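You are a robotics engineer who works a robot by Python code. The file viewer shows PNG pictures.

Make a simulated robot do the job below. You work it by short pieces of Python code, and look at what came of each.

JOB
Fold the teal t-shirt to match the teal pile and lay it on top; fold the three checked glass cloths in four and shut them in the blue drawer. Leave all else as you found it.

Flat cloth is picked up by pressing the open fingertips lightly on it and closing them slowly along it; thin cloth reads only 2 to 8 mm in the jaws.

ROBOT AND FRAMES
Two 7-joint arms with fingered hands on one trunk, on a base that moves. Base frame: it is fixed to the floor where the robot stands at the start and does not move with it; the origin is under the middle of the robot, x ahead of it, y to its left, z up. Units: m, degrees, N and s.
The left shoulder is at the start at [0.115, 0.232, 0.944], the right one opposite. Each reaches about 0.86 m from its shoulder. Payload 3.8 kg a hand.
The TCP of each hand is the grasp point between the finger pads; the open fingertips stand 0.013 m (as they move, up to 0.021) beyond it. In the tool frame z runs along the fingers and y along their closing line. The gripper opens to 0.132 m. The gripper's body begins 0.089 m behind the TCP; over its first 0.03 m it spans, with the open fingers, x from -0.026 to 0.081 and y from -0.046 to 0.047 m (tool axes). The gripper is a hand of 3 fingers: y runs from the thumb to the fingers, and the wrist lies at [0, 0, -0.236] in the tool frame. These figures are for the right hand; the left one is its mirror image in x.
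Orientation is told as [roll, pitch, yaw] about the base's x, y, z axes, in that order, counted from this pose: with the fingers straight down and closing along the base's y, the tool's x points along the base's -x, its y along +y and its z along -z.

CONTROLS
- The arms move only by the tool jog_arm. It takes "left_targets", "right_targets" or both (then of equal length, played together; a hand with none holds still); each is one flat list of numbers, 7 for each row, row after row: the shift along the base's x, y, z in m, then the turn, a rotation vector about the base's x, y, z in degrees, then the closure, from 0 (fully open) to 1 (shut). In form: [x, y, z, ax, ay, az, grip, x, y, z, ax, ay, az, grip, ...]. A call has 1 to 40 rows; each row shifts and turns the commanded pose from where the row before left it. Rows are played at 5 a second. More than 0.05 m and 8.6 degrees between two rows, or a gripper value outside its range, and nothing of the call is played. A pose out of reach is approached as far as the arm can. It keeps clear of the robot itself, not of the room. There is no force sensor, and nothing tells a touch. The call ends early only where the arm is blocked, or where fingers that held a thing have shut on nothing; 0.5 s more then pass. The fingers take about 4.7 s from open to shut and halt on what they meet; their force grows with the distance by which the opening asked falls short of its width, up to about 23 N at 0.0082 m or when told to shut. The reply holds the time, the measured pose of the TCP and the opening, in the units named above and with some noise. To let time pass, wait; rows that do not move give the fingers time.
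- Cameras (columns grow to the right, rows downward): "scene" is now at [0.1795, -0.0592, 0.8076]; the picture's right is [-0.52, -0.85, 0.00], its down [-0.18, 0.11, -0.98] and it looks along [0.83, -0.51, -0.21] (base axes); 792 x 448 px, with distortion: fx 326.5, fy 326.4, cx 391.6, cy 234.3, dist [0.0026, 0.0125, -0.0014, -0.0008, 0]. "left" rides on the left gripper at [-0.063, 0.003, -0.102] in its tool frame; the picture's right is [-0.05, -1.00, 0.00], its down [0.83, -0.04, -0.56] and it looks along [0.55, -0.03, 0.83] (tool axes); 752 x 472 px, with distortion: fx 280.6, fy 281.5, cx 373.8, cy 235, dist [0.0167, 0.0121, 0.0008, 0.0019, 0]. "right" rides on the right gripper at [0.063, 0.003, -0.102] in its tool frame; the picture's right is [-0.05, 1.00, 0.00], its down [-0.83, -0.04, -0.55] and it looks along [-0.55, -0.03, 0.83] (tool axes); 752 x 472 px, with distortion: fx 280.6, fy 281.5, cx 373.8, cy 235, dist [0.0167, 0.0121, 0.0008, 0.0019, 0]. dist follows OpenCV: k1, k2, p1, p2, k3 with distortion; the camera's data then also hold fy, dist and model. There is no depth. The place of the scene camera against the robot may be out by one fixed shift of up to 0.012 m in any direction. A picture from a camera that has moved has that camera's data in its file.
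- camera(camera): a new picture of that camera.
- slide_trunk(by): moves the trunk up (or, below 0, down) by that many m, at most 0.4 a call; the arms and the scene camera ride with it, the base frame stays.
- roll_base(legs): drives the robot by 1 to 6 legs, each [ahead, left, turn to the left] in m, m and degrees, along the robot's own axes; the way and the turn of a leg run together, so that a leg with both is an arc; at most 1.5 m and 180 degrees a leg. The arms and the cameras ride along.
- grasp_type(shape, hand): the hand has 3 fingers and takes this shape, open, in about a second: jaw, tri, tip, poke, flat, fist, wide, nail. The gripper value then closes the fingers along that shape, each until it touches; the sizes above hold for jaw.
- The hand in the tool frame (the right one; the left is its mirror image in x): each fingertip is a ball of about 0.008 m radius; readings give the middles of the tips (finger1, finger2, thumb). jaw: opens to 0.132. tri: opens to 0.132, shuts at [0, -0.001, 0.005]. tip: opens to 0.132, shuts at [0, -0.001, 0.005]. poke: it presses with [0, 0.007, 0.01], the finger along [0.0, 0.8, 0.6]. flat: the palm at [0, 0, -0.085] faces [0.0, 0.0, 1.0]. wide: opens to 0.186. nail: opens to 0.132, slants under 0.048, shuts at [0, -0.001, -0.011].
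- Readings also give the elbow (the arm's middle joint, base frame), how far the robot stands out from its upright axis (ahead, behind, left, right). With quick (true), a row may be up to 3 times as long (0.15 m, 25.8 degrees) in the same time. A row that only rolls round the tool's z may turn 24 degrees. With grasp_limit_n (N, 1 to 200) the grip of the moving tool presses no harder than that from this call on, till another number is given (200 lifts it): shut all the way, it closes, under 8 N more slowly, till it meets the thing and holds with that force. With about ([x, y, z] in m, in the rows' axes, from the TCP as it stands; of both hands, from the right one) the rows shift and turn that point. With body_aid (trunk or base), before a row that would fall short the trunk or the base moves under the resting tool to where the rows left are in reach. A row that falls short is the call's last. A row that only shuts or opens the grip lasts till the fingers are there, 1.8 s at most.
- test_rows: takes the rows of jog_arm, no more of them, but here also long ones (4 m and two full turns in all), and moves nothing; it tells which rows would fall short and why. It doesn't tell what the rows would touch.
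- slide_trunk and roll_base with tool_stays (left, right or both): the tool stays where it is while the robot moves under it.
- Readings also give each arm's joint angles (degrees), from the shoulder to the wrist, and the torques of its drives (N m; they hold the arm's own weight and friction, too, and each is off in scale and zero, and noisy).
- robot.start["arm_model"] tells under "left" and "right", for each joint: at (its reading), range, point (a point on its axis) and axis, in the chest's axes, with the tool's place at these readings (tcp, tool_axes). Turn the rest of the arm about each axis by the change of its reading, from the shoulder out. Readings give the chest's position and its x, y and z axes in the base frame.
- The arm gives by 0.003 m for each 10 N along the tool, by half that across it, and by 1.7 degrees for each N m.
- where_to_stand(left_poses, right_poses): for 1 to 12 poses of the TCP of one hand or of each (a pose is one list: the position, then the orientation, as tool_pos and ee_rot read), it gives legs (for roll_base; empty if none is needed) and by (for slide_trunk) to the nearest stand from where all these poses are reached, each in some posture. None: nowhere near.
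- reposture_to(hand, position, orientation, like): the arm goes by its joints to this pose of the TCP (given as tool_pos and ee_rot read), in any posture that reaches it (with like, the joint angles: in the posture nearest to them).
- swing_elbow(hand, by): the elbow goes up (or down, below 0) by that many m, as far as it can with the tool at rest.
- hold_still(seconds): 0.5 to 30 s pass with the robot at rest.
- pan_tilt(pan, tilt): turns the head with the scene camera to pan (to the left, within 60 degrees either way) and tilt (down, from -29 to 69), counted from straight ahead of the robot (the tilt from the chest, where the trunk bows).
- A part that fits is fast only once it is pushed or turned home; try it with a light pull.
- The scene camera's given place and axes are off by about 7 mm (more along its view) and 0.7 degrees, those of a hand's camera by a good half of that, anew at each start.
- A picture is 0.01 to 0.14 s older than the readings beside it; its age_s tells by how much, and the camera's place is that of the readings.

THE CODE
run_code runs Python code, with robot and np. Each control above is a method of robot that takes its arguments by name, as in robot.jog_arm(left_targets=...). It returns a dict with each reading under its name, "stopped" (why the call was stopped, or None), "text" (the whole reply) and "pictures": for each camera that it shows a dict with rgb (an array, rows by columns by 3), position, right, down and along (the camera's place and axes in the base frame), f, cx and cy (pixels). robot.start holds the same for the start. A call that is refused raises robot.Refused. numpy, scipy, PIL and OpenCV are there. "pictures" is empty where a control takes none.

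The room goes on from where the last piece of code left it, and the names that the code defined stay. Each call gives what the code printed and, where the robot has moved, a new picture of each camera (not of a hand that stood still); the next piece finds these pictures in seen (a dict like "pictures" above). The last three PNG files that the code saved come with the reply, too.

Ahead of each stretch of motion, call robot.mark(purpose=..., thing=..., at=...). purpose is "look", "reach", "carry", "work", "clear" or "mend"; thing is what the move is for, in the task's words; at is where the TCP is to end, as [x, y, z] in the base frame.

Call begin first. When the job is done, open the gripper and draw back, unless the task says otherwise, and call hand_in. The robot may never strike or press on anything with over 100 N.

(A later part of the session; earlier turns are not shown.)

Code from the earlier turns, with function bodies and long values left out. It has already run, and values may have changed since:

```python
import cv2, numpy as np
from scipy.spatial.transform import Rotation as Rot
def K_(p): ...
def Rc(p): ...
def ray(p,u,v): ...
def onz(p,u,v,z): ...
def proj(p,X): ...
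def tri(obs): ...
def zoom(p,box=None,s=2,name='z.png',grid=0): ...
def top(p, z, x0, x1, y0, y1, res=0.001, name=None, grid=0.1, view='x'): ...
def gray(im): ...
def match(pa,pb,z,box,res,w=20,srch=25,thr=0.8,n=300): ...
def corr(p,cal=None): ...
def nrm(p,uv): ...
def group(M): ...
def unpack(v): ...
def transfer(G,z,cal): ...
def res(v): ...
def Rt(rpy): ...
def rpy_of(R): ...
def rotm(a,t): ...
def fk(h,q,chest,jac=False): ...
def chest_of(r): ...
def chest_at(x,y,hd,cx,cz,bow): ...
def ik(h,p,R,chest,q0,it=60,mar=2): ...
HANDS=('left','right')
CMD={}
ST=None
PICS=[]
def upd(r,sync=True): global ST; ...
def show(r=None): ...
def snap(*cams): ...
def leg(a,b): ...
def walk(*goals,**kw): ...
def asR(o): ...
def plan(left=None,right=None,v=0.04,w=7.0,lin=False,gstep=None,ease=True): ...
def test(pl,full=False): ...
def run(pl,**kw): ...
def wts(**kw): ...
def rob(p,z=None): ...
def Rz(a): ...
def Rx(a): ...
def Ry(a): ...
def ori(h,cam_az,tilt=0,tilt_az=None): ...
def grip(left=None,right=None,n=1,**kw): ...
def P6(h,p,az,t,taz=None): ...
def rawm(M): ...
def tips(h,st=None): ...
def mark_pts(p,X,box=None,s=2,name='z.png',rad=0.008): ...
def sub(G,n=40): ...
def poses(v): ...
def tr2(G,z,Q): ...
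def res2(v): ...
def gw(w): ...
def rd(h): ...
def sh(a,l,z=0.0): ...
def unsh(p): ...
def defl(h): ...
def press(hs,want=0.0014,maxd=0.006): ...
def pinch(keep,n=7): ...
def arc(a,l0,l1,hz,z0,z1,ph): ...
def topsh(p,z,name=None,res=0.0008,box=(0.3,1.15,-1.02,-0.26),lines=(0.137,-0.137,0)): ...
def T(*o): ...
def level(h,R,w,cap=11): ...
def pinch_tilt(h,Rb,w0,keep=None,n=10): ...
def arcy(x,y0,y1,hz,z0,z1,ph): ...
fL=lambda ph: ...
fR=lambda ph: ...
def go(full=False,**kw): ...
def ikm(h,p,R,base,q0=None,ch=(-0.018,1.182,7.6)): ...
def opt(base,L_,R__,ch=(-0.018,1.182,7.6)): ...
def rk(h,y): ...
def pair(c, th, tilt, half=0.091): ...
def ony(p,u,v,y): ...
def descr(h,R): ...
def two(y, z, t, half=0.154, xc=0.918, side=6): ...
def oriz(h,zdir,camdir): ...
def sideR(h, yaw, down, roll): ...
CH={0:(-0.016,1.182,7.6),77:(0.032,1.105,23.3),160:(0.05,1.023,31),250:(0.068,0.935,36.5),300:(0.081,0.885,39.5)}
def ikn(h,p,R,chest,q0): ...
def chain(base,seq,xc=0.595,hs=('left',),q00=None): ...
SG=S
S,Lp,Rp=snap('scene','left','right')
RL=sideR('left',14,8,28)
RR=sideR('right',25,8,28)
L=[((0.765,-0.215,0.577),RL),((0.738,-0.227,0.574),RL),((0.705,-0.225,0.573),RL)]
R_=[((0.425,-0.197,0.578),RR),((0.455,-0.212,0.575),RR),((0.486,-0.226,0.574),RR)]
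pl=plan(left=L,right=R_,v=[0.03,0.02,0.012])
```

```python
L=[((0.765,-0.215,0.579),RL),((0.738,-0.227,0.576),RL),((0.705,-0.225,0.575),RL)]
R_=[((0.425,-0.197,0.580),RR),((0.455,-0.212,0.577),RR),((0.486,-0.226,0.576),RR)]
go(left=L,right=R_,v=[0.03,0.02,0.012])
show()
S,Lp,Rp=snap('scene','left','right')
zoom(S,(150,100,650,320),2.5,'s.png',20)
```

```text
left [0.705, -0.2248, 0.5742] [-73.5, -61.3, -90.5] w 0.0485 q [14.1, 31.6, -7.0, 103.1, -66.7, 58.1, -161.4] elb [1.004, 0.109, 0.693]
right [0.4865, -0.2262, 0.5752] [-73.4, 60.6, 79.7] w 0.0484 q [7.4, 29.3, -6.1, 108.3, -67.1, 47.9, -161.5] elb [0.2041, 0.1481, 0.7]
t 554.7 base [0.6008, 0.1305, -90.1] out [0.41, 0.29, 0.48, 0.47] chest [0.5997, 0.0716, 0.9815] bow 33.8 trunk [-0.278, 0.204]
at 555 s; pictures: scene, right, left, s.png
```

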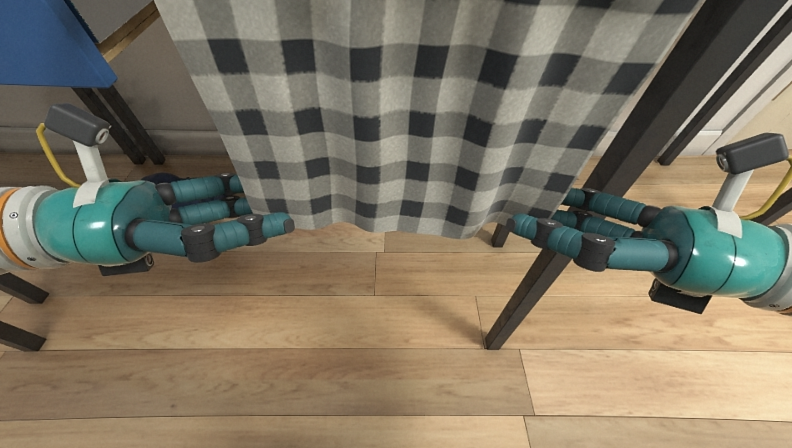

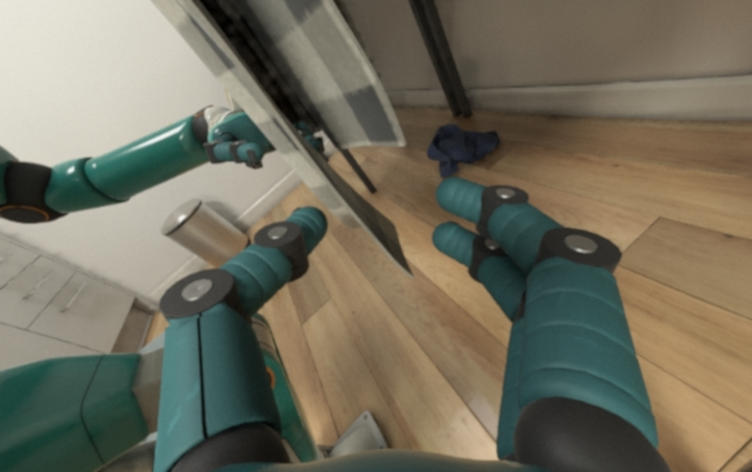

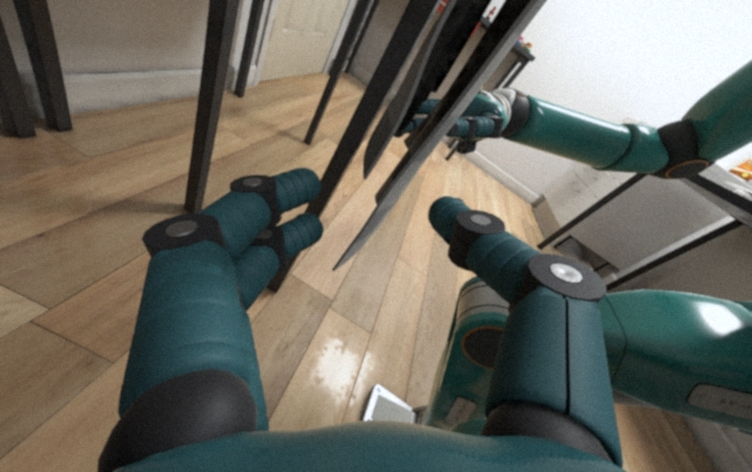

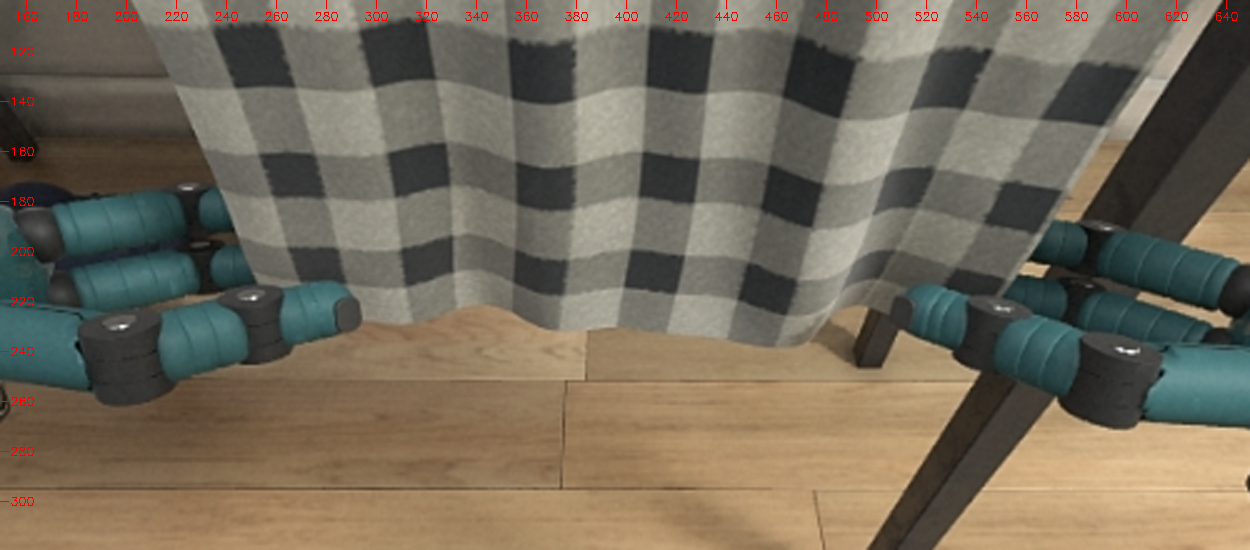

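```python
Lo=corr([p for p in PICS if p['cam']=='left'][-2]);Ro=corr([p for p in PICS if p['cam']=='right'][-2])
def intool(h,P): return np.round(Rt(ST[h+'_ee_rot']).T@(np.array(P)-ST[h+'_tool_pos']),4)
a=T((Lo,347.5,137.5),(Lp,334,269));b=T((Ro,385,143),(Rp,412,275));c=T((Lo,369,83),(Lp,365,178));d=T((Ro,376,61),(Rp,404,145))
print(intool('left',a),intool('right',b),intool('left',c),intool('right',d))
```

```text
[ 0.7313 -0.2264  0.5575] sh [0.3666 0.2387] [[-0.4, 0.1], [0.6, -0.4]]
[ 0.4743 -0.2208  0.5521] sh [0.1096 0.2456] [[0.9, -0.1], [-1.6, -0.0]]
[ 0.7234 -0.2363  0.5966] sh [0.3586 0.2288] [[-0.2, 0.2], [0.3, -0.5]]
[ 0.4784 -0.2502  0.6032] sh [0.1135 0.2162] [[0.8, 0.1], [-1.5, -0.2]]
[ 0.014   0.0163 -0.0226] [-0.0216  0.012  -0.01  ] [-0.0251  0.0045 -0.018 ] [ 0.0367  0.0088 -0.0012]
at 555 s; pictures: none, as the robot has not moved
```

```python
go(left=[(CMD['left'][0]+[0,0,-0.001],None,gw(0.04))],right=[(CMD['right'][0]+RR[:,2]*0.010+[0,0.002,-0.002],None,gw(0.04))],v=0.006)
grip(left=1.0,right=1.0,n=5);grip(left=1.0,right=1.0,n=2)
rd('left');rd('right')
S,Lp,Rp=snap('scene','left','right')
zoom(S,(150,100,650,320),2.5,'s.png',20)
```

```text
left cmd [ 0.705 -0.225  0.574] meas [0.7051, -0.2251, 0.5733] [-73.5, -61.3, -90.5] w 0.0049 tq [-0.03, 4.52, 2.92, 3.96, 0.76, 0.24, 0.04] tips [[-0.0129, 0.0065, 0.0038], [0.012, 0.0055, 0.0036], [-0.0002, -0.0041, 0.0009]]
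right cmd [ 0.495  -0.2282  0.5726] meas [0.4945, -0.2282, 0.5717] [-73.3, 60.6, 79.7] w 0.0039 tq [0.44, 3.64, 1.99, 6.74, 0.41, 0.23, 0.13] tips [[0.0118, 0.0067, 0.0022], [-0.0121, 0.0052, 0.0026], [-0.0001, -0.0037, 0.0002]]
at 560 s; pictures: scene, right, left, s.png
```

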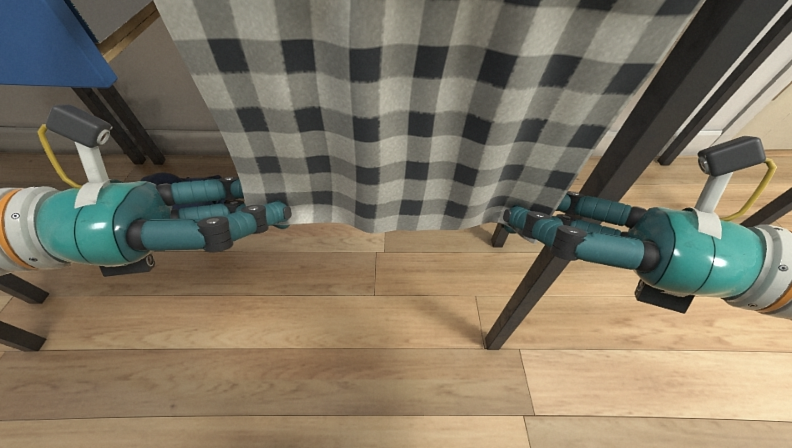

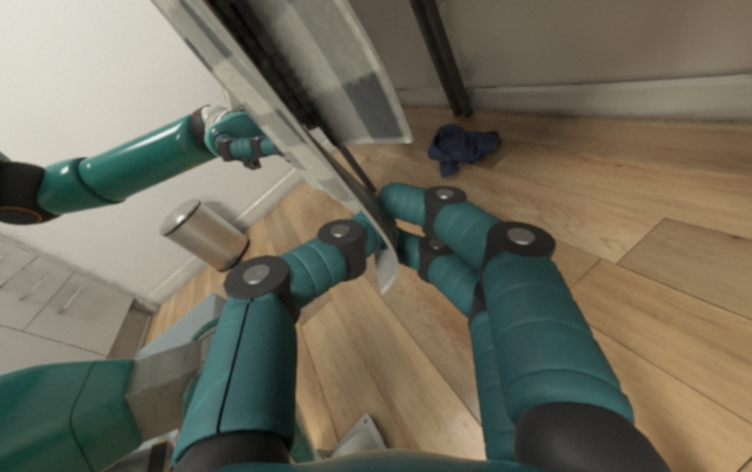

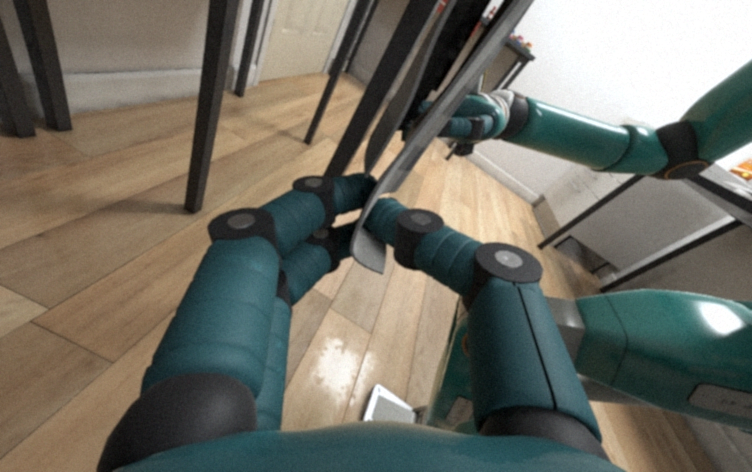

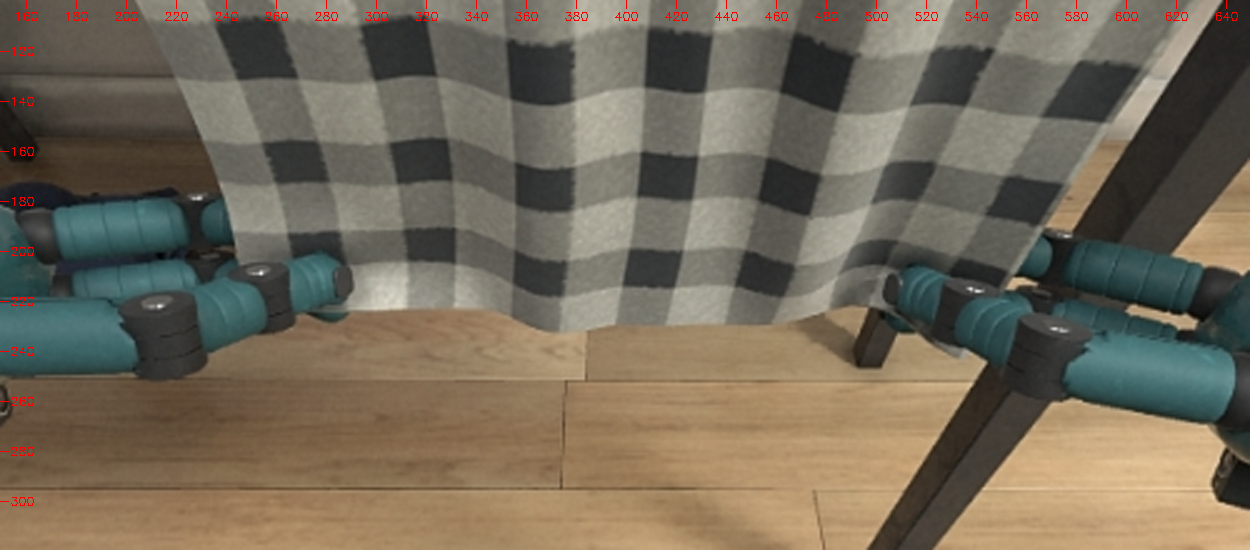

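```python
def sd(y,z,yaw,down,roll,half=0.107,xc=0.595):
    return ((xc+half,y,z),sideR('left',yaw,down,roll)),((xc-half,y,z),sideR('right',yaw,down,roll))
robot.mark(purpose='carry',thing='grey checked glass cloth',at=[0.68,-0.50,1.0])
W=[sd(-0.18,0.605,18,8,45,xc=0.599),sd(-0.168,0.70,18,10,62,xc=0.597)]
ok=go(left=[w[0] for w in W],right=[w[1] for w in W],v=0.03,full=True)
if ok:
    upd(robot.slide_trunk(by=0.2))
show()
S,Lp,Rp=snap('scene','left','right')
```

```text
7 rows; every row is in reach
left fingertips at the last pose, as now bent (base frame): [[0.705, -0.181, 0.699], [0.7, -0.16, 0.688], [0.702, -0.166, 0.703]]
right fingertips at the last pose, as now bent (base frame): [[0.488, -0.182, 0.698], [0.493, -0.16, 0.689], [0.491, -0.167, 0.702]]
left [0.7041, -0.1678, 0.8973] [-78.7, -27.6, -77.0] w 0.0044 q [-7.8, 43.0, -13.0, 125.3, -72.9, 44.2, -101.5] elb [1.0581, 0.1732, 0.9411]
right [0.4902, -0.1676, 0.8975] [-78.4, 27.0, 77.3] w 0.0026 q [-8.1, 44.0, -12.4, 125.2, -71.6, 44.4, -101.5] elb [0.1368, 0.1729, 0.9452]
t 565.1 base [0.6008, 0.1305, -90.1] out [0.34, 0.28, 0.54, 0.54] chest [0.6, 0.1445, 1.1808] bow 8.0 trunk [-0.478, 0.004]
at 565 s; pictures: scene, right, left
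```

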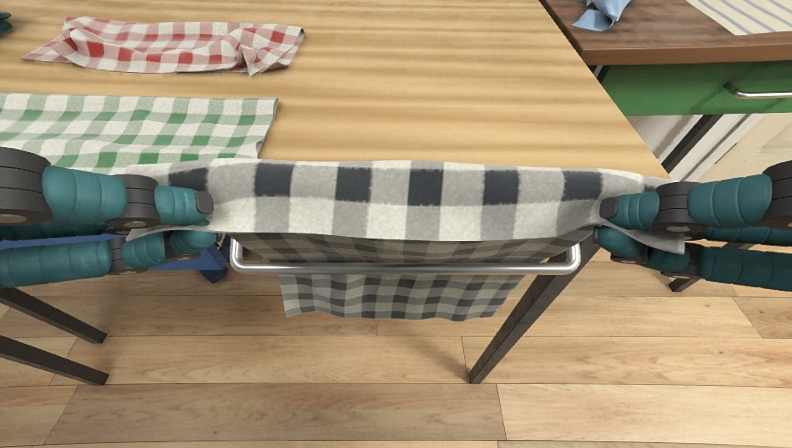

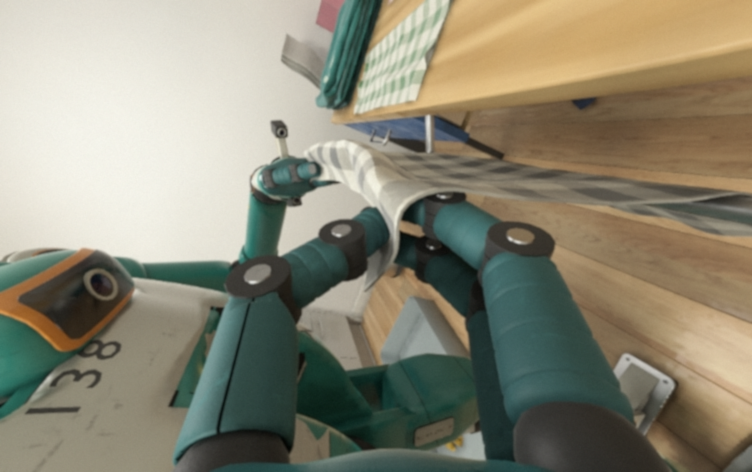

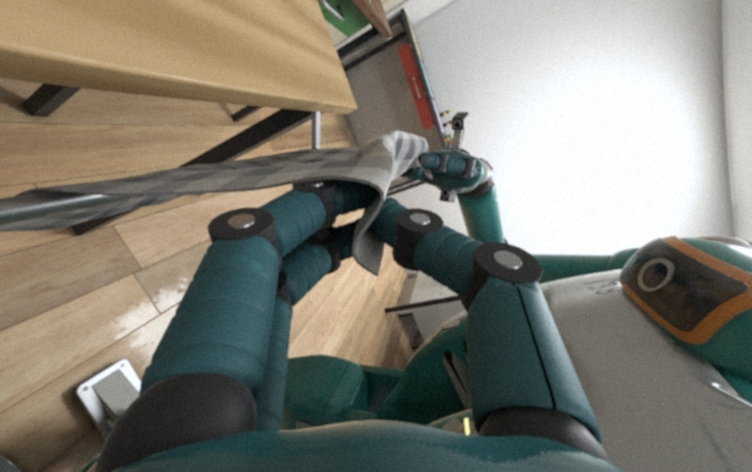

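```python
robot.mark(purpose='work',thing='grey checked glass cloth',at=[0.68,-0.54,0.985])
upd(robot.pan_tilt(pan=0,tilt=36),sync=False)
W=[sd(-0.205,1.0,18,14,88,xc=0.59),sd(-0.31,1.09,20,24,105,xc=0.578),sd(-0.44,1.055,20,30,105,xc=0.572),sd(-0.535,0.985,20,35,102,xc=0.572)]
ok=go(left=[w[0] for w in W],right=[w[1] for w in W],v=[0.035,0.035,0.028,0.022],full=True)
show()
S,Lp,Rp=snap('scene','left','right')
top(S,0.802,0.36,0.80,-0.60,-0.26,0.0005,'t.png',0.05,'y')
```

```text
19 rows; every row is in reach
left fingertips at the last pose, as now bent (base frame): [[0.685, -0.544, 0.978], [0.674, -0.523, 0.983], [0.677, -0.537, 0.989]]
right fingertips at the last pose, as now bent (base frame): [[0.459, -0.544, 0.977], [0.47, -0.524, 0.984], [0.467, -0.537, 0.988]]
left [0.6792, -0.5345, 0.9862] [-54.6, 9.7, -63.4] w 0.0039 q [69.7, 36.2, -35.8, 55.2, -78.9, 63.3, -43.8] elb [0.9492, -0.1851, 1.0901]
right [0.4652, -0.536, 0.9862] [-54.5, -9.6, 63.2] w 0.0004 q [68.9, 41.1, -36.0, 52.6, -73.4, 66.2, -49.7] elb [0.226, -0.177, 1.098]
t 571.3 base [0.6008, 0.1305, -90.1] out [0.71, 0.28, 0.43, 0.45] chest [0.6002, 0.1442, 1.1804] bow 8.2 trunk [-0.478, 0.004]
at 572 s; pictures: scene, right, left, t.png
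```

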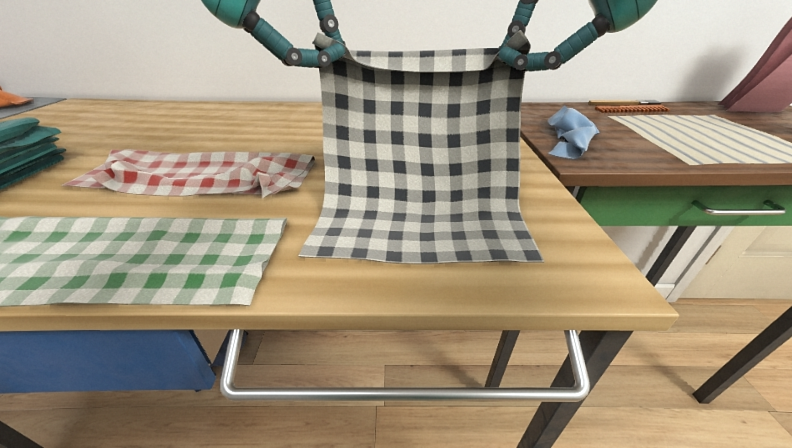

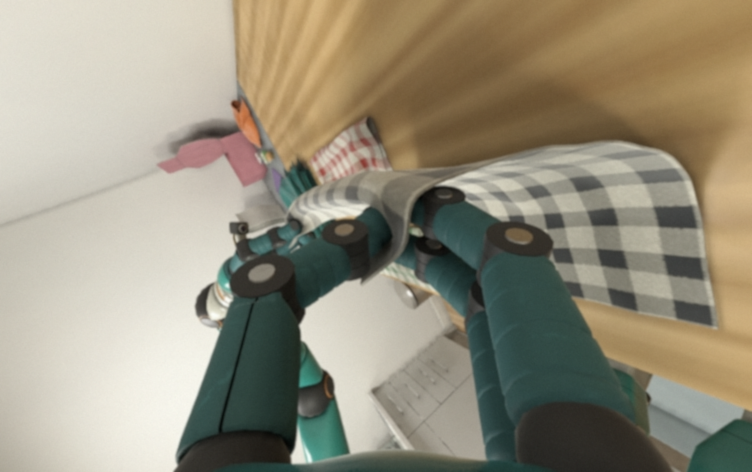

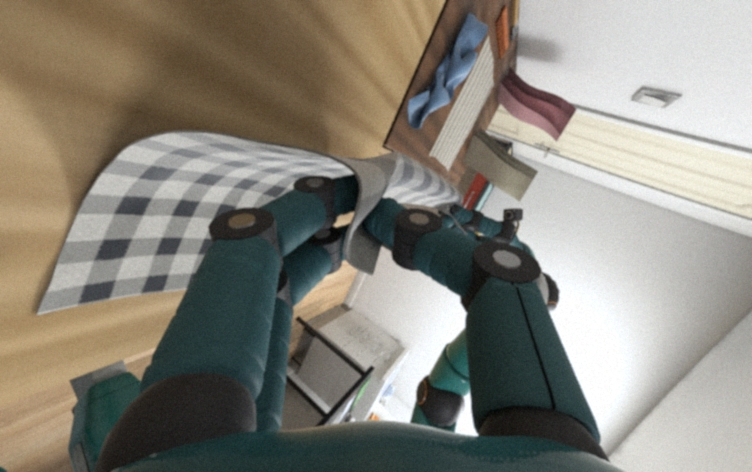

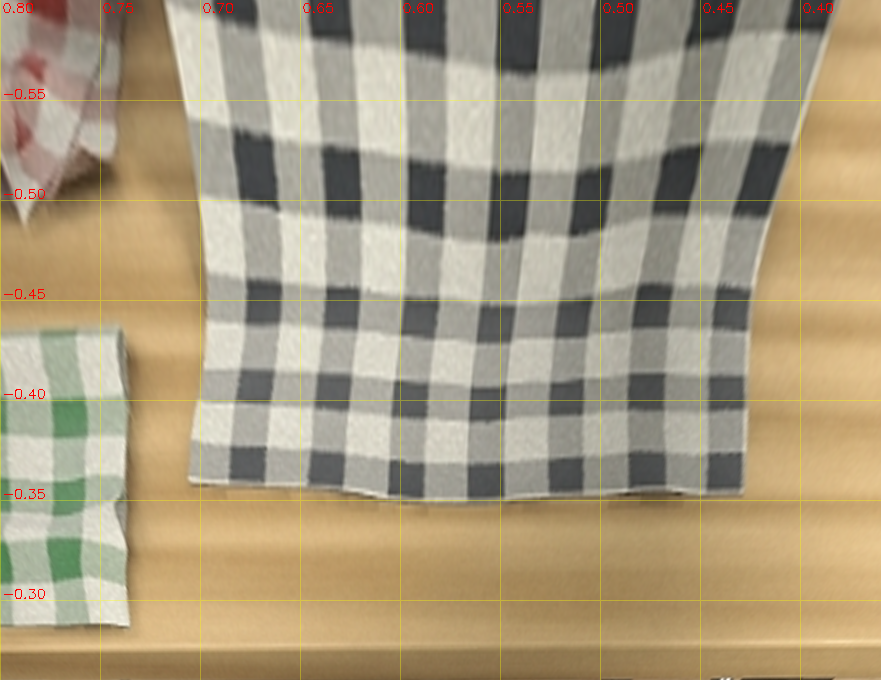

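```python
robot.mark(purpose='work',thing='grey checked glass cloth',at=[0.675,-0.376,0.83])
xc=0.569
W=[sd(-0.552,0.948,16,38,100,xc=xc),sd(-0.49,0.932,12,40,96,xc=xc),sd(-0.425,0.892,8,42,92,xc=xc),sd(-0.39,0.85,5,44,90,xc=xc),sd(-0.38,0.833,4,45,90,xc=xc,half=0.108)]
ok=go(left=[w[0] for w in W],right=[w[1] for w in W],v=0.022,full=True)
show()
S,Lp,Rp=snap('scene','left','right')
top(S,0.806,0.36,0.80,-0.60,-0.26,0.0005,'t.png',0.05,'y')
```

```text
13 rows; every row is in reach
left fingertips at the last pose, as now bent (base frame): [[0.68, -0.392, 0.828], [0.677, -0.368, 0.829], [0.674, -0.38, 0.836]]
right fingertips at the last pose, as now bent (base frame): [[0.458, -0.392, 0.828], [0.461, -0.369, 0.83], [0.463, -0.381, 0.835]]
left [0.6769, -0.3801, 0.8344] [-44.9, -0.1, -86.2] w 0.0034 q [50.3, 41.6, -42.3, 81.0, -85.6, 62.8, -58.1] elb [1.0031, -0.1161, 1.0149]
right [0.4611, -0.3801, 0.8345] [-45.3, 0.1, 86.0] w 0.0 q [48.0, 48.2, -41.1, 79.7, -78.3, 64.2, -65.9] elb [0.165, -0.0999, 1.0282]
t 574.9 base [0.6008, 0.1305, -90.1] out [0.6, 0.28, 0.48, 0.51] chest [0.6002, 0.1444, 1.1806] bow 8.2 trunk [-0.478, 0.004]
at 575 s; pictures: scene, right, left, t.png
```

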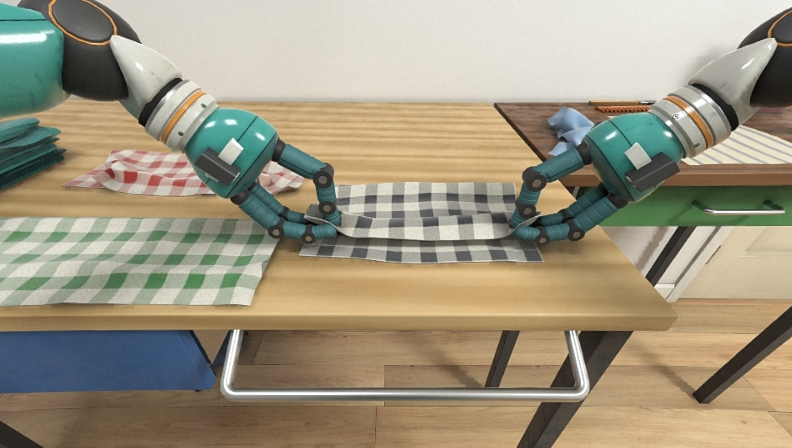

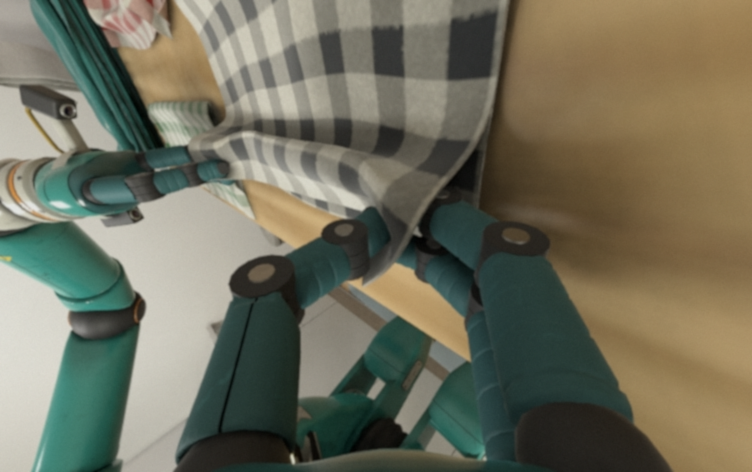

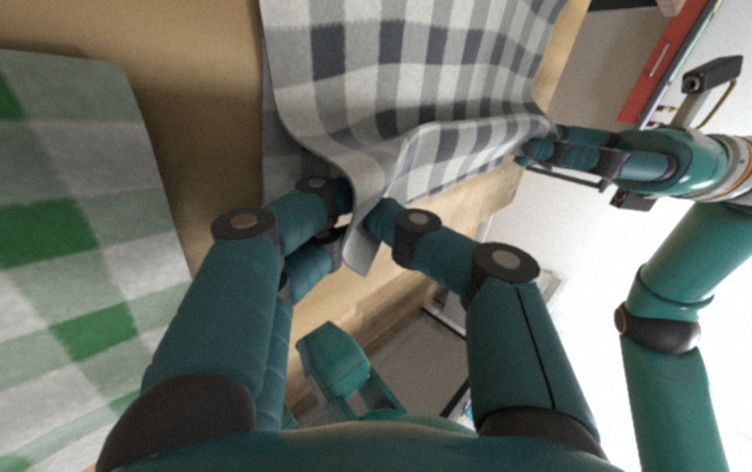

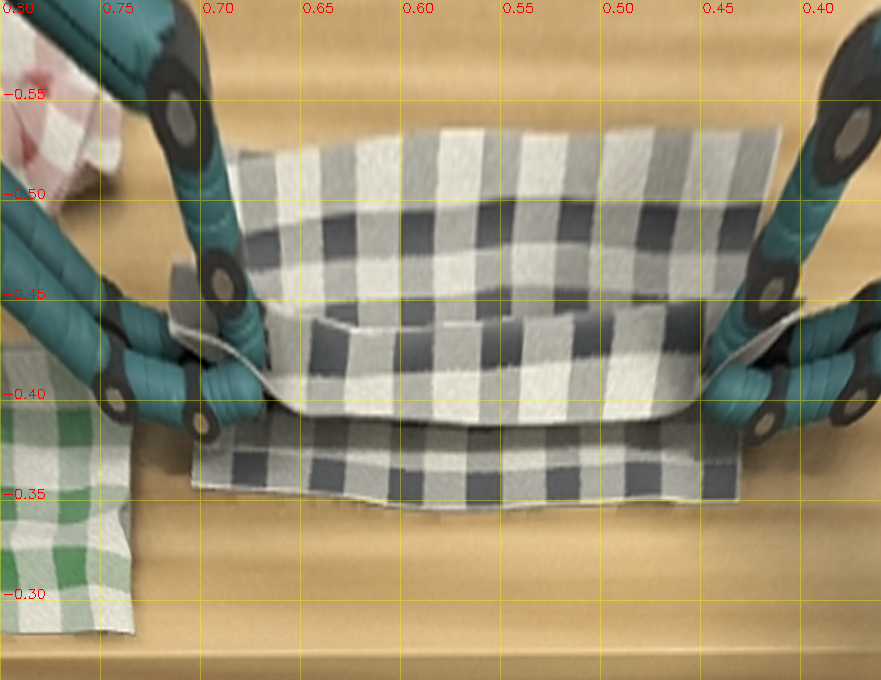

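```python
W=[sd(-0.364,0.828,2,47,98,xc=xc,half=0.109)]
ok=go(left=[w[0] for w in W],right=[w[1] for w in W],v=0.008,w=3,full=True)
S,Lp,Rp=snap('scene','left','right')
top(S,0.806,0.36,0.80,-0.60,-0.26,0.0005,'t.png',0.05,'y')
print(defl('left'),defl('right'))
```

```text
4 rows; every row is in reach
left fingertips at the last pose, as now bent (base frame): [[0.681, -0.375, 0.823], [0.677, -0.352, 0.826], [0.675, -0.365, 0.831]]
right fingertips at the last pose, as now bent (base frame): [[0.456, -0.376, 0.822], [0.46, -0.352, 0.826], [0.462, -0.365, 0.83]]
0.0009000000000000119 0.0013000000000000789
at 577 s; pictures: scene, right, left, t.png
```

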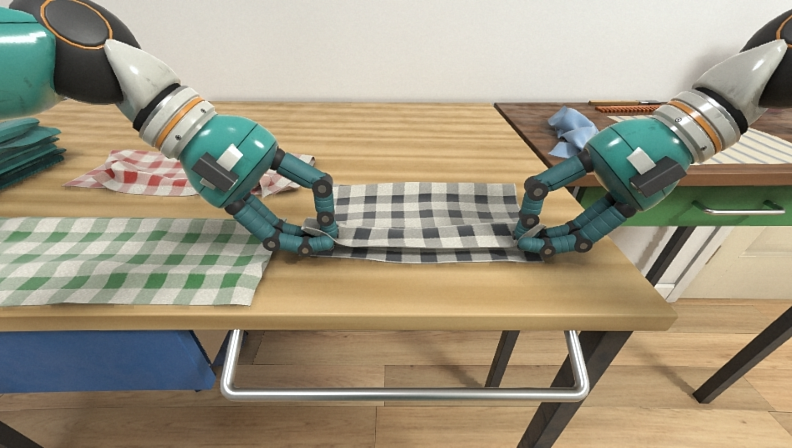

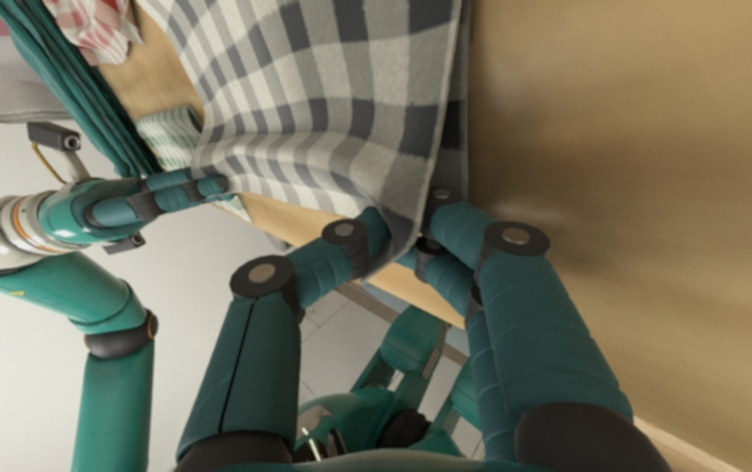

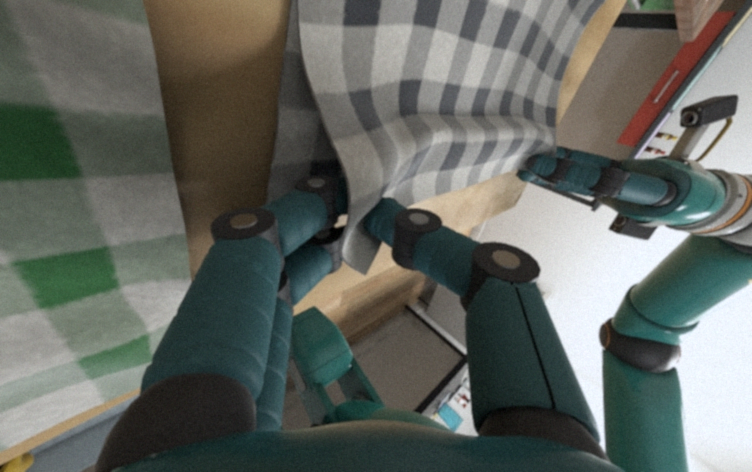

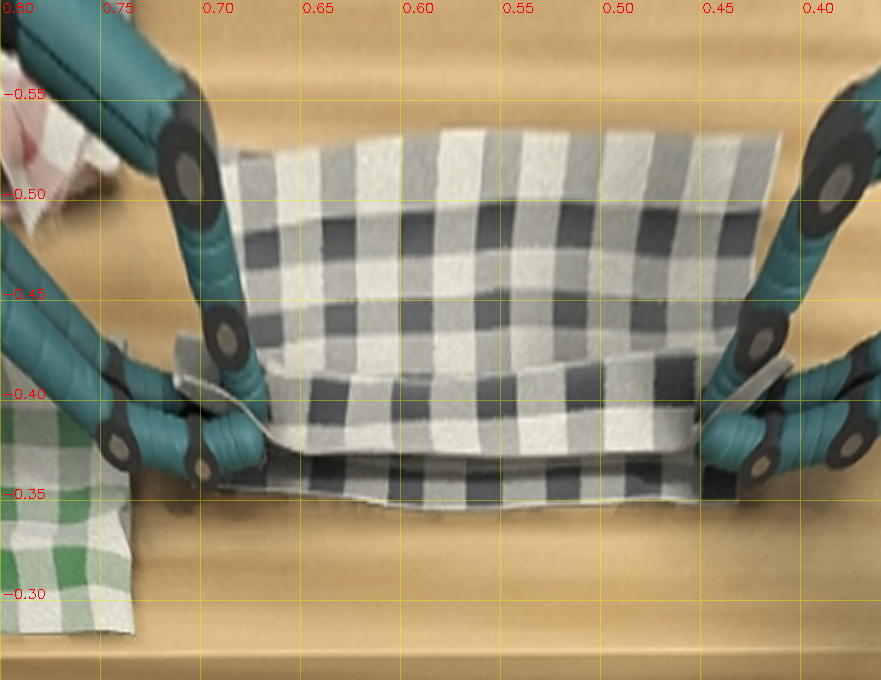

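```python
robot.mark(purpose='clear',thing='grey checked glass cloth',at=[0.76,-0.34,0.93])
g=gw(0.024)
W={}
for h in HANDS:
    p,R=CMD[h];s=1 if h=='left' else -1
    p1=p-R[:,1]*0.011+[0,0,0.001]
    W[h]=[(p1,R,g),(p1+[s*0.04,0.004,0.008],R,g),(p1+[s*0.075,0.015,0.09],sideR(h,15,48,85),g)]
ok=go(left=W['left'],right=W['right'],v=[0.005,0.013,0.03],gstep=0.05,full=True)
S,Lp,Rp=snap('scene','left','right')
top(S,0.806,0.36,0.80,-0.60,-0.26,0.0005,'t.png',0.05,'y')
show()
```

```text
11 rows; every row is in reach
left fingertips at the last pose, as now bent (base frame): [[0.749, -0.363, 0.923], [0.744, -0.339, 0.922], [0.742, -0.352, 0.93]]
right fingertips at the last pose, as now bent (base frame): [[0.388, -0.363, 0.922], [0.394, -0.34, 0.922], [0.395, -0.352, 0.929]]
left [0.7457, -0.3509, 0.9283] [-42.0, -3.3, -78.8] w 0.0217 q [47.2, 59.7, -35.7, 103.6, -86.0, 62.9, -40.7] elb [1.082, -0.0759, 1.0701]
right [0.3922, -0.3512, 0.9279] [-42.0, 3.4, 78.7] w 0.0239 q [43.7, 66.9, -33.9, 100.4, -76.9, 62.6, -51.2] elb [0.092, -0.0499, 1.091]
t 579.5 base [0.6008, 0.1305, -90.1] out [0.55, 0.28, 0.56, 0.58] chest [0.6001, 0.144, 1.1805] bow 8.2 trunk [-0.478, 0.004]
at 579 s; pictures: scene, right, left, t.png
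```

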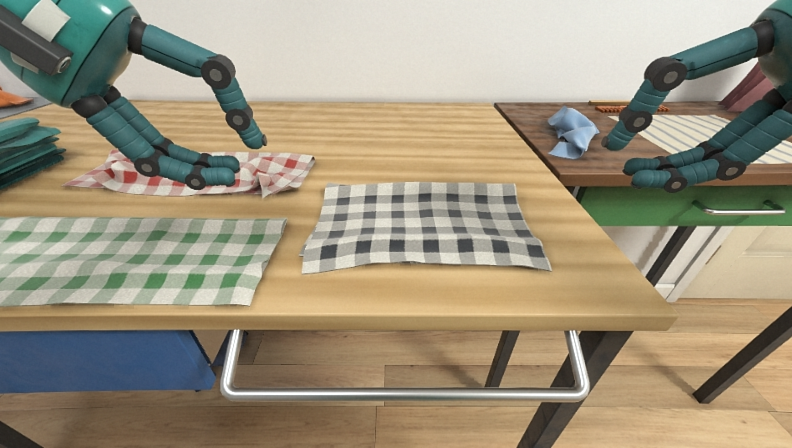

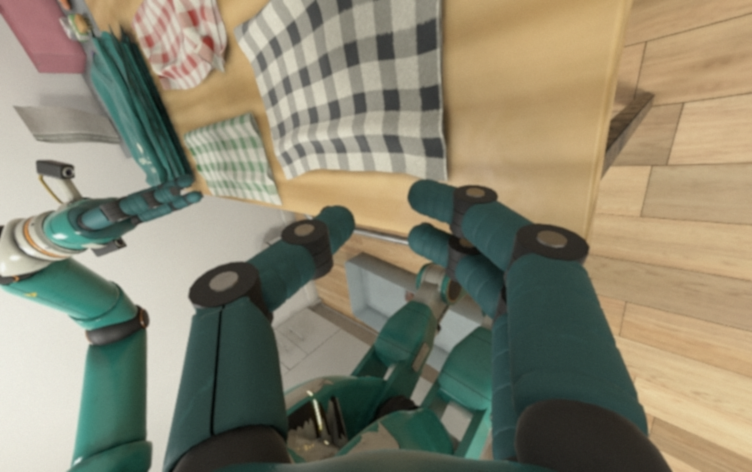

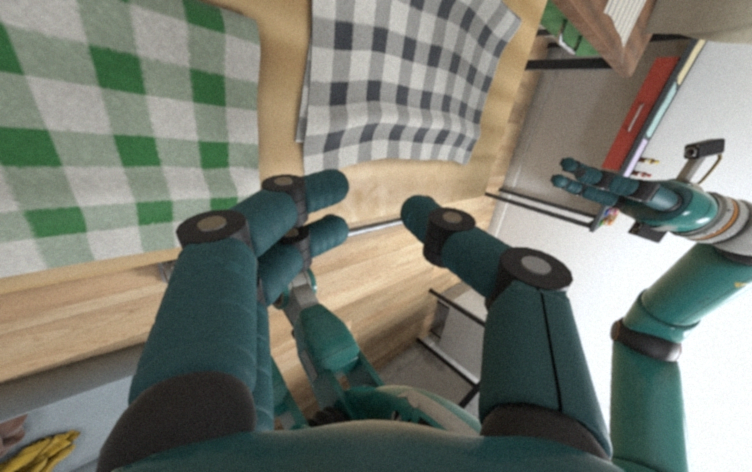

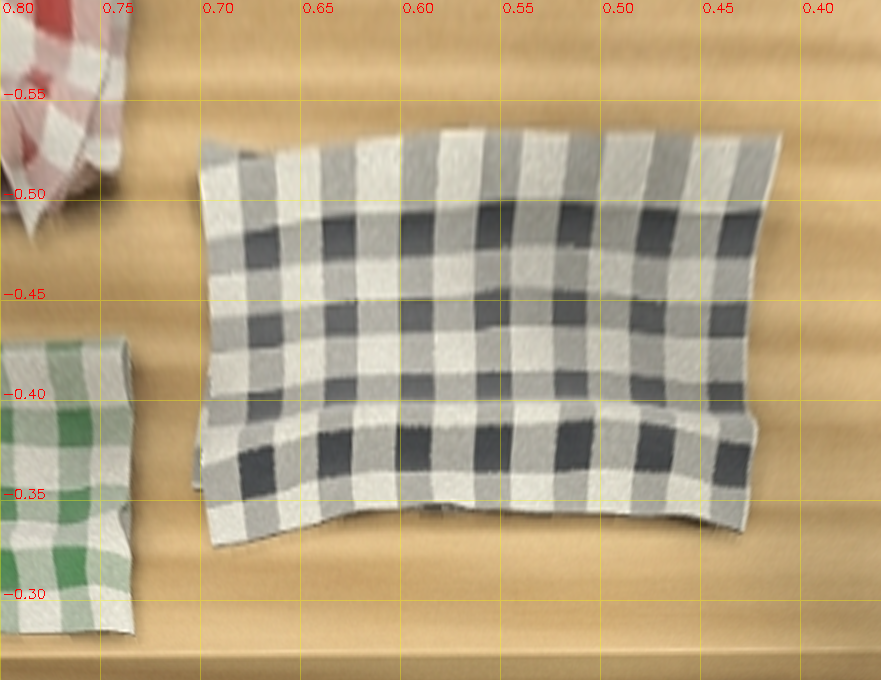

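```python
def hR(yaw,down,thumb_up):
    z=np.array([np.sin(np.radians(yaw))*np.cos(np.radians(down)),-np.cos(np.radians(yaw))*np.cos(np.radians(down)),-np.sin(np.radians(down))])
    c=np.array([1,0,0.])*(1 if thumb_up else -1)
    return oriz('left',z,c)
for base in [(0.6,0.13,-90),(0.56,0.0,-90)]:
  for tu in (True,False):
    q=np.array(ST['left_joint angles'])
    for y in (-0.25,-0.12,0.03):
        q,e,m,pts=ikn('left',(1.134,y,0.705),hR(12,30,tu),chest_at(*base,*CH[0]),q)
        print(base,tu,y,'e %.3f m %.0f'%(e,m),np.round(q).astype(int).tolist(),np.round(pts[3],2))
robot.mark(purpose='reach',thing='blue drawer',at=[1.134,-0.25,0.705])
upd(robot.pan_tilt(pan=55,tilt=42),sync=False)
S=snap('scene');SD=S
zoom(S,None,1.6,'s.png',50)
```

```text
(0.6, 0.13, -90) True -0.25 e 0.000 m 51 [-6, 68, -36, 93, -53, -29, -56] [1.14 0.15 1.04]
(0.6, 0.13, -90) True -0.12 e 0.000 m 43 [-21, 76, -43, 101, -71, -44, -37] [1.15 0.19 1.09]
(0.6, 0.13, -90) True 0.03 e 0.000 m 33 [-33, 77, -53, 99, -87, -62, -24] [1.14 0.23 1.12]
(0.6, 0.13, -90) False -0.25 e 0.000 m 3 [-16, 38, 4, 92, -161, 12, -163] [1.04 0.22 0.94]
(0.6, 0.13, -90) False -0.12 e 0.000 m 6 [-36, 36, 7, 100, -158, 1, -166] [1.02 0.32 0.99]
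(0.6, 0.13, -90) False 0.03 e 0.000 m 4 [-54, 37, 5, 98, -155, -21, -168] [1.   0.39 1.06]
(0.56, 0.0, -90) True -0.25 e 0.000 m 49 [-14, 81, -54, 95, -74, -47, -25] [1.12 0.03 1.11]
(0.56, 0.0, -90) True -0.12 e 0.000 m 41 [-25, 80, -61, 94, -85, -63, -17] [1.11 0.07 1.12]
(0.56, 0.0, -90) True 0.03 e 0.000 m 31 [-35, 72, -68, 80, -95, -79, -8] [1.09 0.13 1.1 ]
(0.56, 0.0, -90) False -0.25 e 0.000 m 8 [-35, 43, 6, 94, -154, -4, -164] [1.01 0.17 1.  ]
(0.56, 0.0, -90) False -0.12 e 0.000 m 7 [-51, 43, 4, 92, -152, -22, -165] [1.   0.23 1.06]
(0.56, 0.0, -90) False 0.03 e 0.000 m 5 [-60, 45, -6, 79, -148, -48, -167] [0.99 0.26 1.1 ]
at 581 s; pictures: scene, s.png
```

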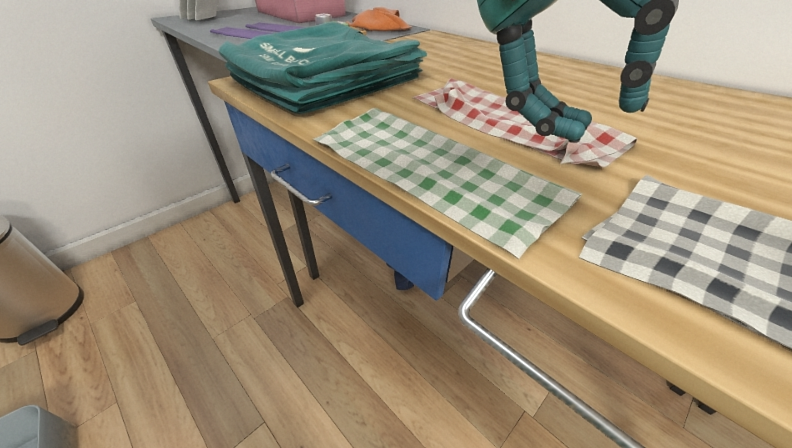

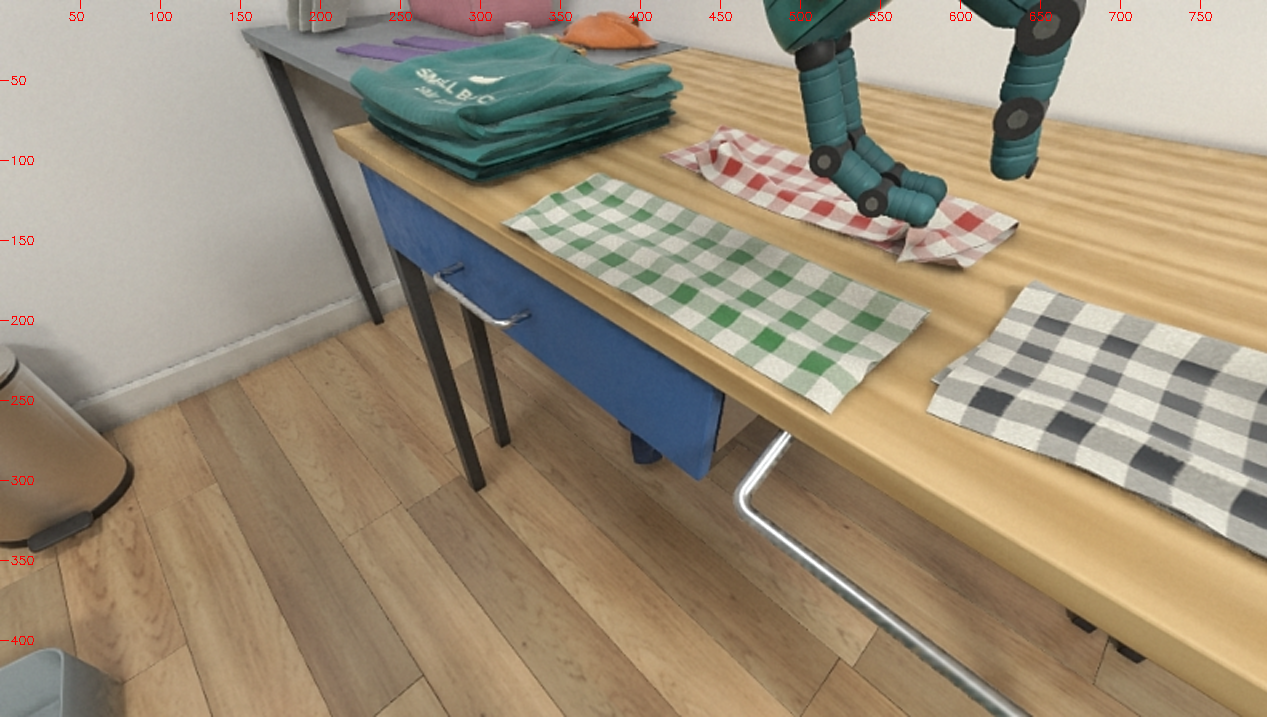

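```python
for base in [(0.56,-0.03,-90),(0.57,-0.05,-75),(0.56,-0.06,-90)]:
    q=np.array([-14,81,-54,95,-74,-47,-25.]);print(base)
    for nm,p,R in [('handle',(1.134,-0.25,0.705),hR(12,30,True)),('open',(1.134,0.05,0.705),hR(12,30,True)),
                   ('green',(0.915,-0.357,0.812),ori('left',-90)),('up',(0.915,-0.357,1.02),ori('left',-90)),('over',(1.36,-0.14,0.87),ori('left',-90,15,0)),('lay',(1.22,-0.14,0.69),ori('left',-90,35,0)),
                   ('red',(0.92,-0.565,0.812),ori('left',-90)),('redup',(0.92,-0.5,1.02),ori('left',-90)),('grey',(0.565,-0.435,0.812),ori('left',-90)),('greyup',(0.60,-0.435,1.0),ori('left',-90)),('lay3',(0.9,-0.14,0.69),ori('left',-90,20,0))]:
        q,e,m,pts=ikn('left',p,R,chest_at(*base,*CH[0]),q)
        print('  ',nm,'e %.3f m %.0f'%(e,m),np.round(q).astype(int).tolist(),np.round(pts[3],2))
```

```text
(0.56, -0.03, -90)
   handle e 0.000 m 48 [-17, 81, -55, 96, -77, -51, -23] [1.12 0.01 1.11]
   open e 0.000 m 30 [-36, 68, -72, 72, -96, -85, -4] [1.08 0.12 1.09]
   green e 0.000 m 23 [31, 81, -44, 121, -108, 76, -43] [ 1.11 -0.14  1.13]
   up e 0.000 m 17 [62, 100, -46, 127, -76, 88, -45] [ 1.11 -0.13  1.26]
   over e 0.000 m 29 [43, 118, -103, 80, -49, 31, -135] [ 1.1  -0.04  1.3 ]
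   lay e 0.000 m 4 [1, 92, -65, 106, -160, 52, -23] [ 1.13 -0.05  1.16]
   red e 0.000 m 38 [65, 58, -65, 69, -98, 77, -66] [ 1.01 -0.29  1.12]
   redup e 0.000 m 30 [95, 81, -83, 95, -76, 85, -57] [ 1.06 -0.23  1.27]
   grey e 0.000 m 50 [92, 29, -97, 94, -94, 65, -6] [ 0.83 -0.38  1.17]
   greyup e 0.000 m 34 [106, 44, -84, 104, -77, 81, -10] [ 0.89 -0.36  1.28]
   lay3 e 0.000 m 7 [53, 64, -119, 136, -157, 81, 18] [ 1.06 -0.22  1.08]
(0.57, -0.05, -75)
   handle e 0.000 m 48 [-2, 78, -54, 96, -80, -34, -31] [1.1  0.09 1.09]
   open e 0.000 m 41 [-25, 78, -71, 79, -104, -73, -6] [1.08 0.17 1.11]
   green e 0.000 m 30 [66, 68, -78, 114, -104, 71, -43] [ 1.1  -0.14  1.15]
   up e 0.000 m 25 [94, 81, -77, 119, -77, 85, -46] [ 1.1  -0.12  1.27]
   over e 0.000 m 40 [65, 107, -100, 79, -76, 45, -119] [1.12 0.03 1.26]
   lay e 0.000 m 8 [41, 86, -96, 104, -156, 55, -31] [ 1.13 -0.01  1.15]
   red e 0.000 m 38 [78, 37, -74, 53, -96, 77, -73] [ 0.98 -0.28  1.12]
   redup e 0.000 m 30 [101, 60, -86, 84, -75, 85, -61] [ 1.04 -0.23  1.27]
   grey e 0.000 m 34 [99, 11, -99, 82, -87, 64, -15] [ 0.82 -0.34  1.18]
   greyup e 0.000 m 38 [113, 27, -87, 94, -73, 77, -18] [ 0.87 -0.32  1.29]
   lay3 e 0.000 m 11 [62, 55, -120, 133, -151, 81, 8] [ 1.07 -0.17  1.08]
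(0.56, -0.06, -90)
   handle e 0.000 m 46 [-20, 81, -56, 96, -79, -54, -21] [ 1.12 -0.01  1.12]
   open e 0.000 m 28 [-38, 64, -72, 66, -98, -87, -1] [1.07 0.1  1.08]
   green e 0.000 m 18 [18, 78, -30, 126, -111, 81, -43] [ 1.11 -0.14  1.1 ]
   up e 0.000 m 13 [38, 103, -21, 131, -74, 88, -44] [ 1.11 -0.13  1.26]
   over e 0.000 m 27 [41, 120, -106, 82, -42, 28, -143] [ 1.1  -0.06  1.31]
   lay e 0.000 m 0 [54, 90, -136, 107, 8, -46, -172] [ 1.11 -0.16  1.18]
   red e 0.041 m 0 [108, 57, -147, 104, 55, -22, -172] [ 0.97 -0.35  1.28]
   redup e 0.079 m 0 [139, 70, -147, 132, 71, -49, -172] [ 0.99 -0.26  1.4 ]
   grey e 0.006 m 0 [107, 26, -115, 103, 90, -48, -172] [ 0.79 -0.41  1.24]
   greyup e 0.017 m 0 [90, 40, -64, 115, 90, -98, -172] [ 0.89 -0.4   1.2 ]
   lay3 e 0.000 m 6 [54, 61, -128, 138, 19, -82, -154] [ 1.04 -0.26  1.07]
at 581 s; pictures: none, as the robot has not moved
```

```python
walk((0.565,-0.04,-76))
g=gw(0.04)
RH=hR(10,28,True)
L=[((0.99,-0.31,0.93),hR(-35,42,True),g),((1.09,-0.18,0.85),hR(0,35,True),g),((1.12,-0.175,0.745),RH,g)]
R_=[(rob([0.44,-0.27,0.95]),None,g),(rob([0.40,-0.33,0.96]),None,g),()]
# the first turn starts from the present side pose
L[0]=(L[0][0],Rot.from_matrix(CMD['left'][1]).__mul__(Rot.from_rotvec(0.45*(Rot.from_matrix(CMD['left'][1]).inv()*Rot.from_matrix(RH)).as_rotvec())).as_matrix(),g)
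L[1]=(L[1][0],Rot.from_matrix(CMD['left'][1]).__mul__(Rot.from_rotvec(0.85*(Rot.from_matrix(CMD['left'][1]).inv()*Rot.from_matrix(RH)).as_rotvec())).as_matrix(),g)
ok=go(left=L,right=R_,full=True)
show()
S,Lp,Rp=snap('scene','left','right')
zoom(S,None,1.6,'s.png',50)
```

```text
15 rows; every row is in reach
left fingertips at the last pose, as now bent (base frame): [[1.132, -0.168, 0.727], [1.108, -0.171, 0.725], [1.12, -0.189, 0.762]]
right fingertips at the last pose, as now bent (base frame): [[0.329, -0.52, 0.944], [0.328, -0.496, 0.942], [0.358, -0.505, 0.971]]
left [1.1201, -0.1745, 0.7452] [-61.8, -4.2, 7.7] w 0.0374 q [-35.2, 32.3, 18.3, 102.5, -71.8, 23.2, -79.3] elb [0.916, 0.2459, 0.9781]
right [0.34, -0.5072, 0.9601] [-42.0, 3.6, 92.9] w 0.039 q [17.1, 88.1, -14.5, 104.9, -55.4, 62.7, -70.9] elb [0.038, -0.2442, 1.1649]
t 586.7 base [0.5641, -0.0401, -76.1] out [0.47, 0.28, 0.6, 0.62] chest [0.5611, -0.0249, 1.1809] bow 7.9 trunk [-0.477, 0.004]
at 587 s; pictures: scene, right, left, s.png
```

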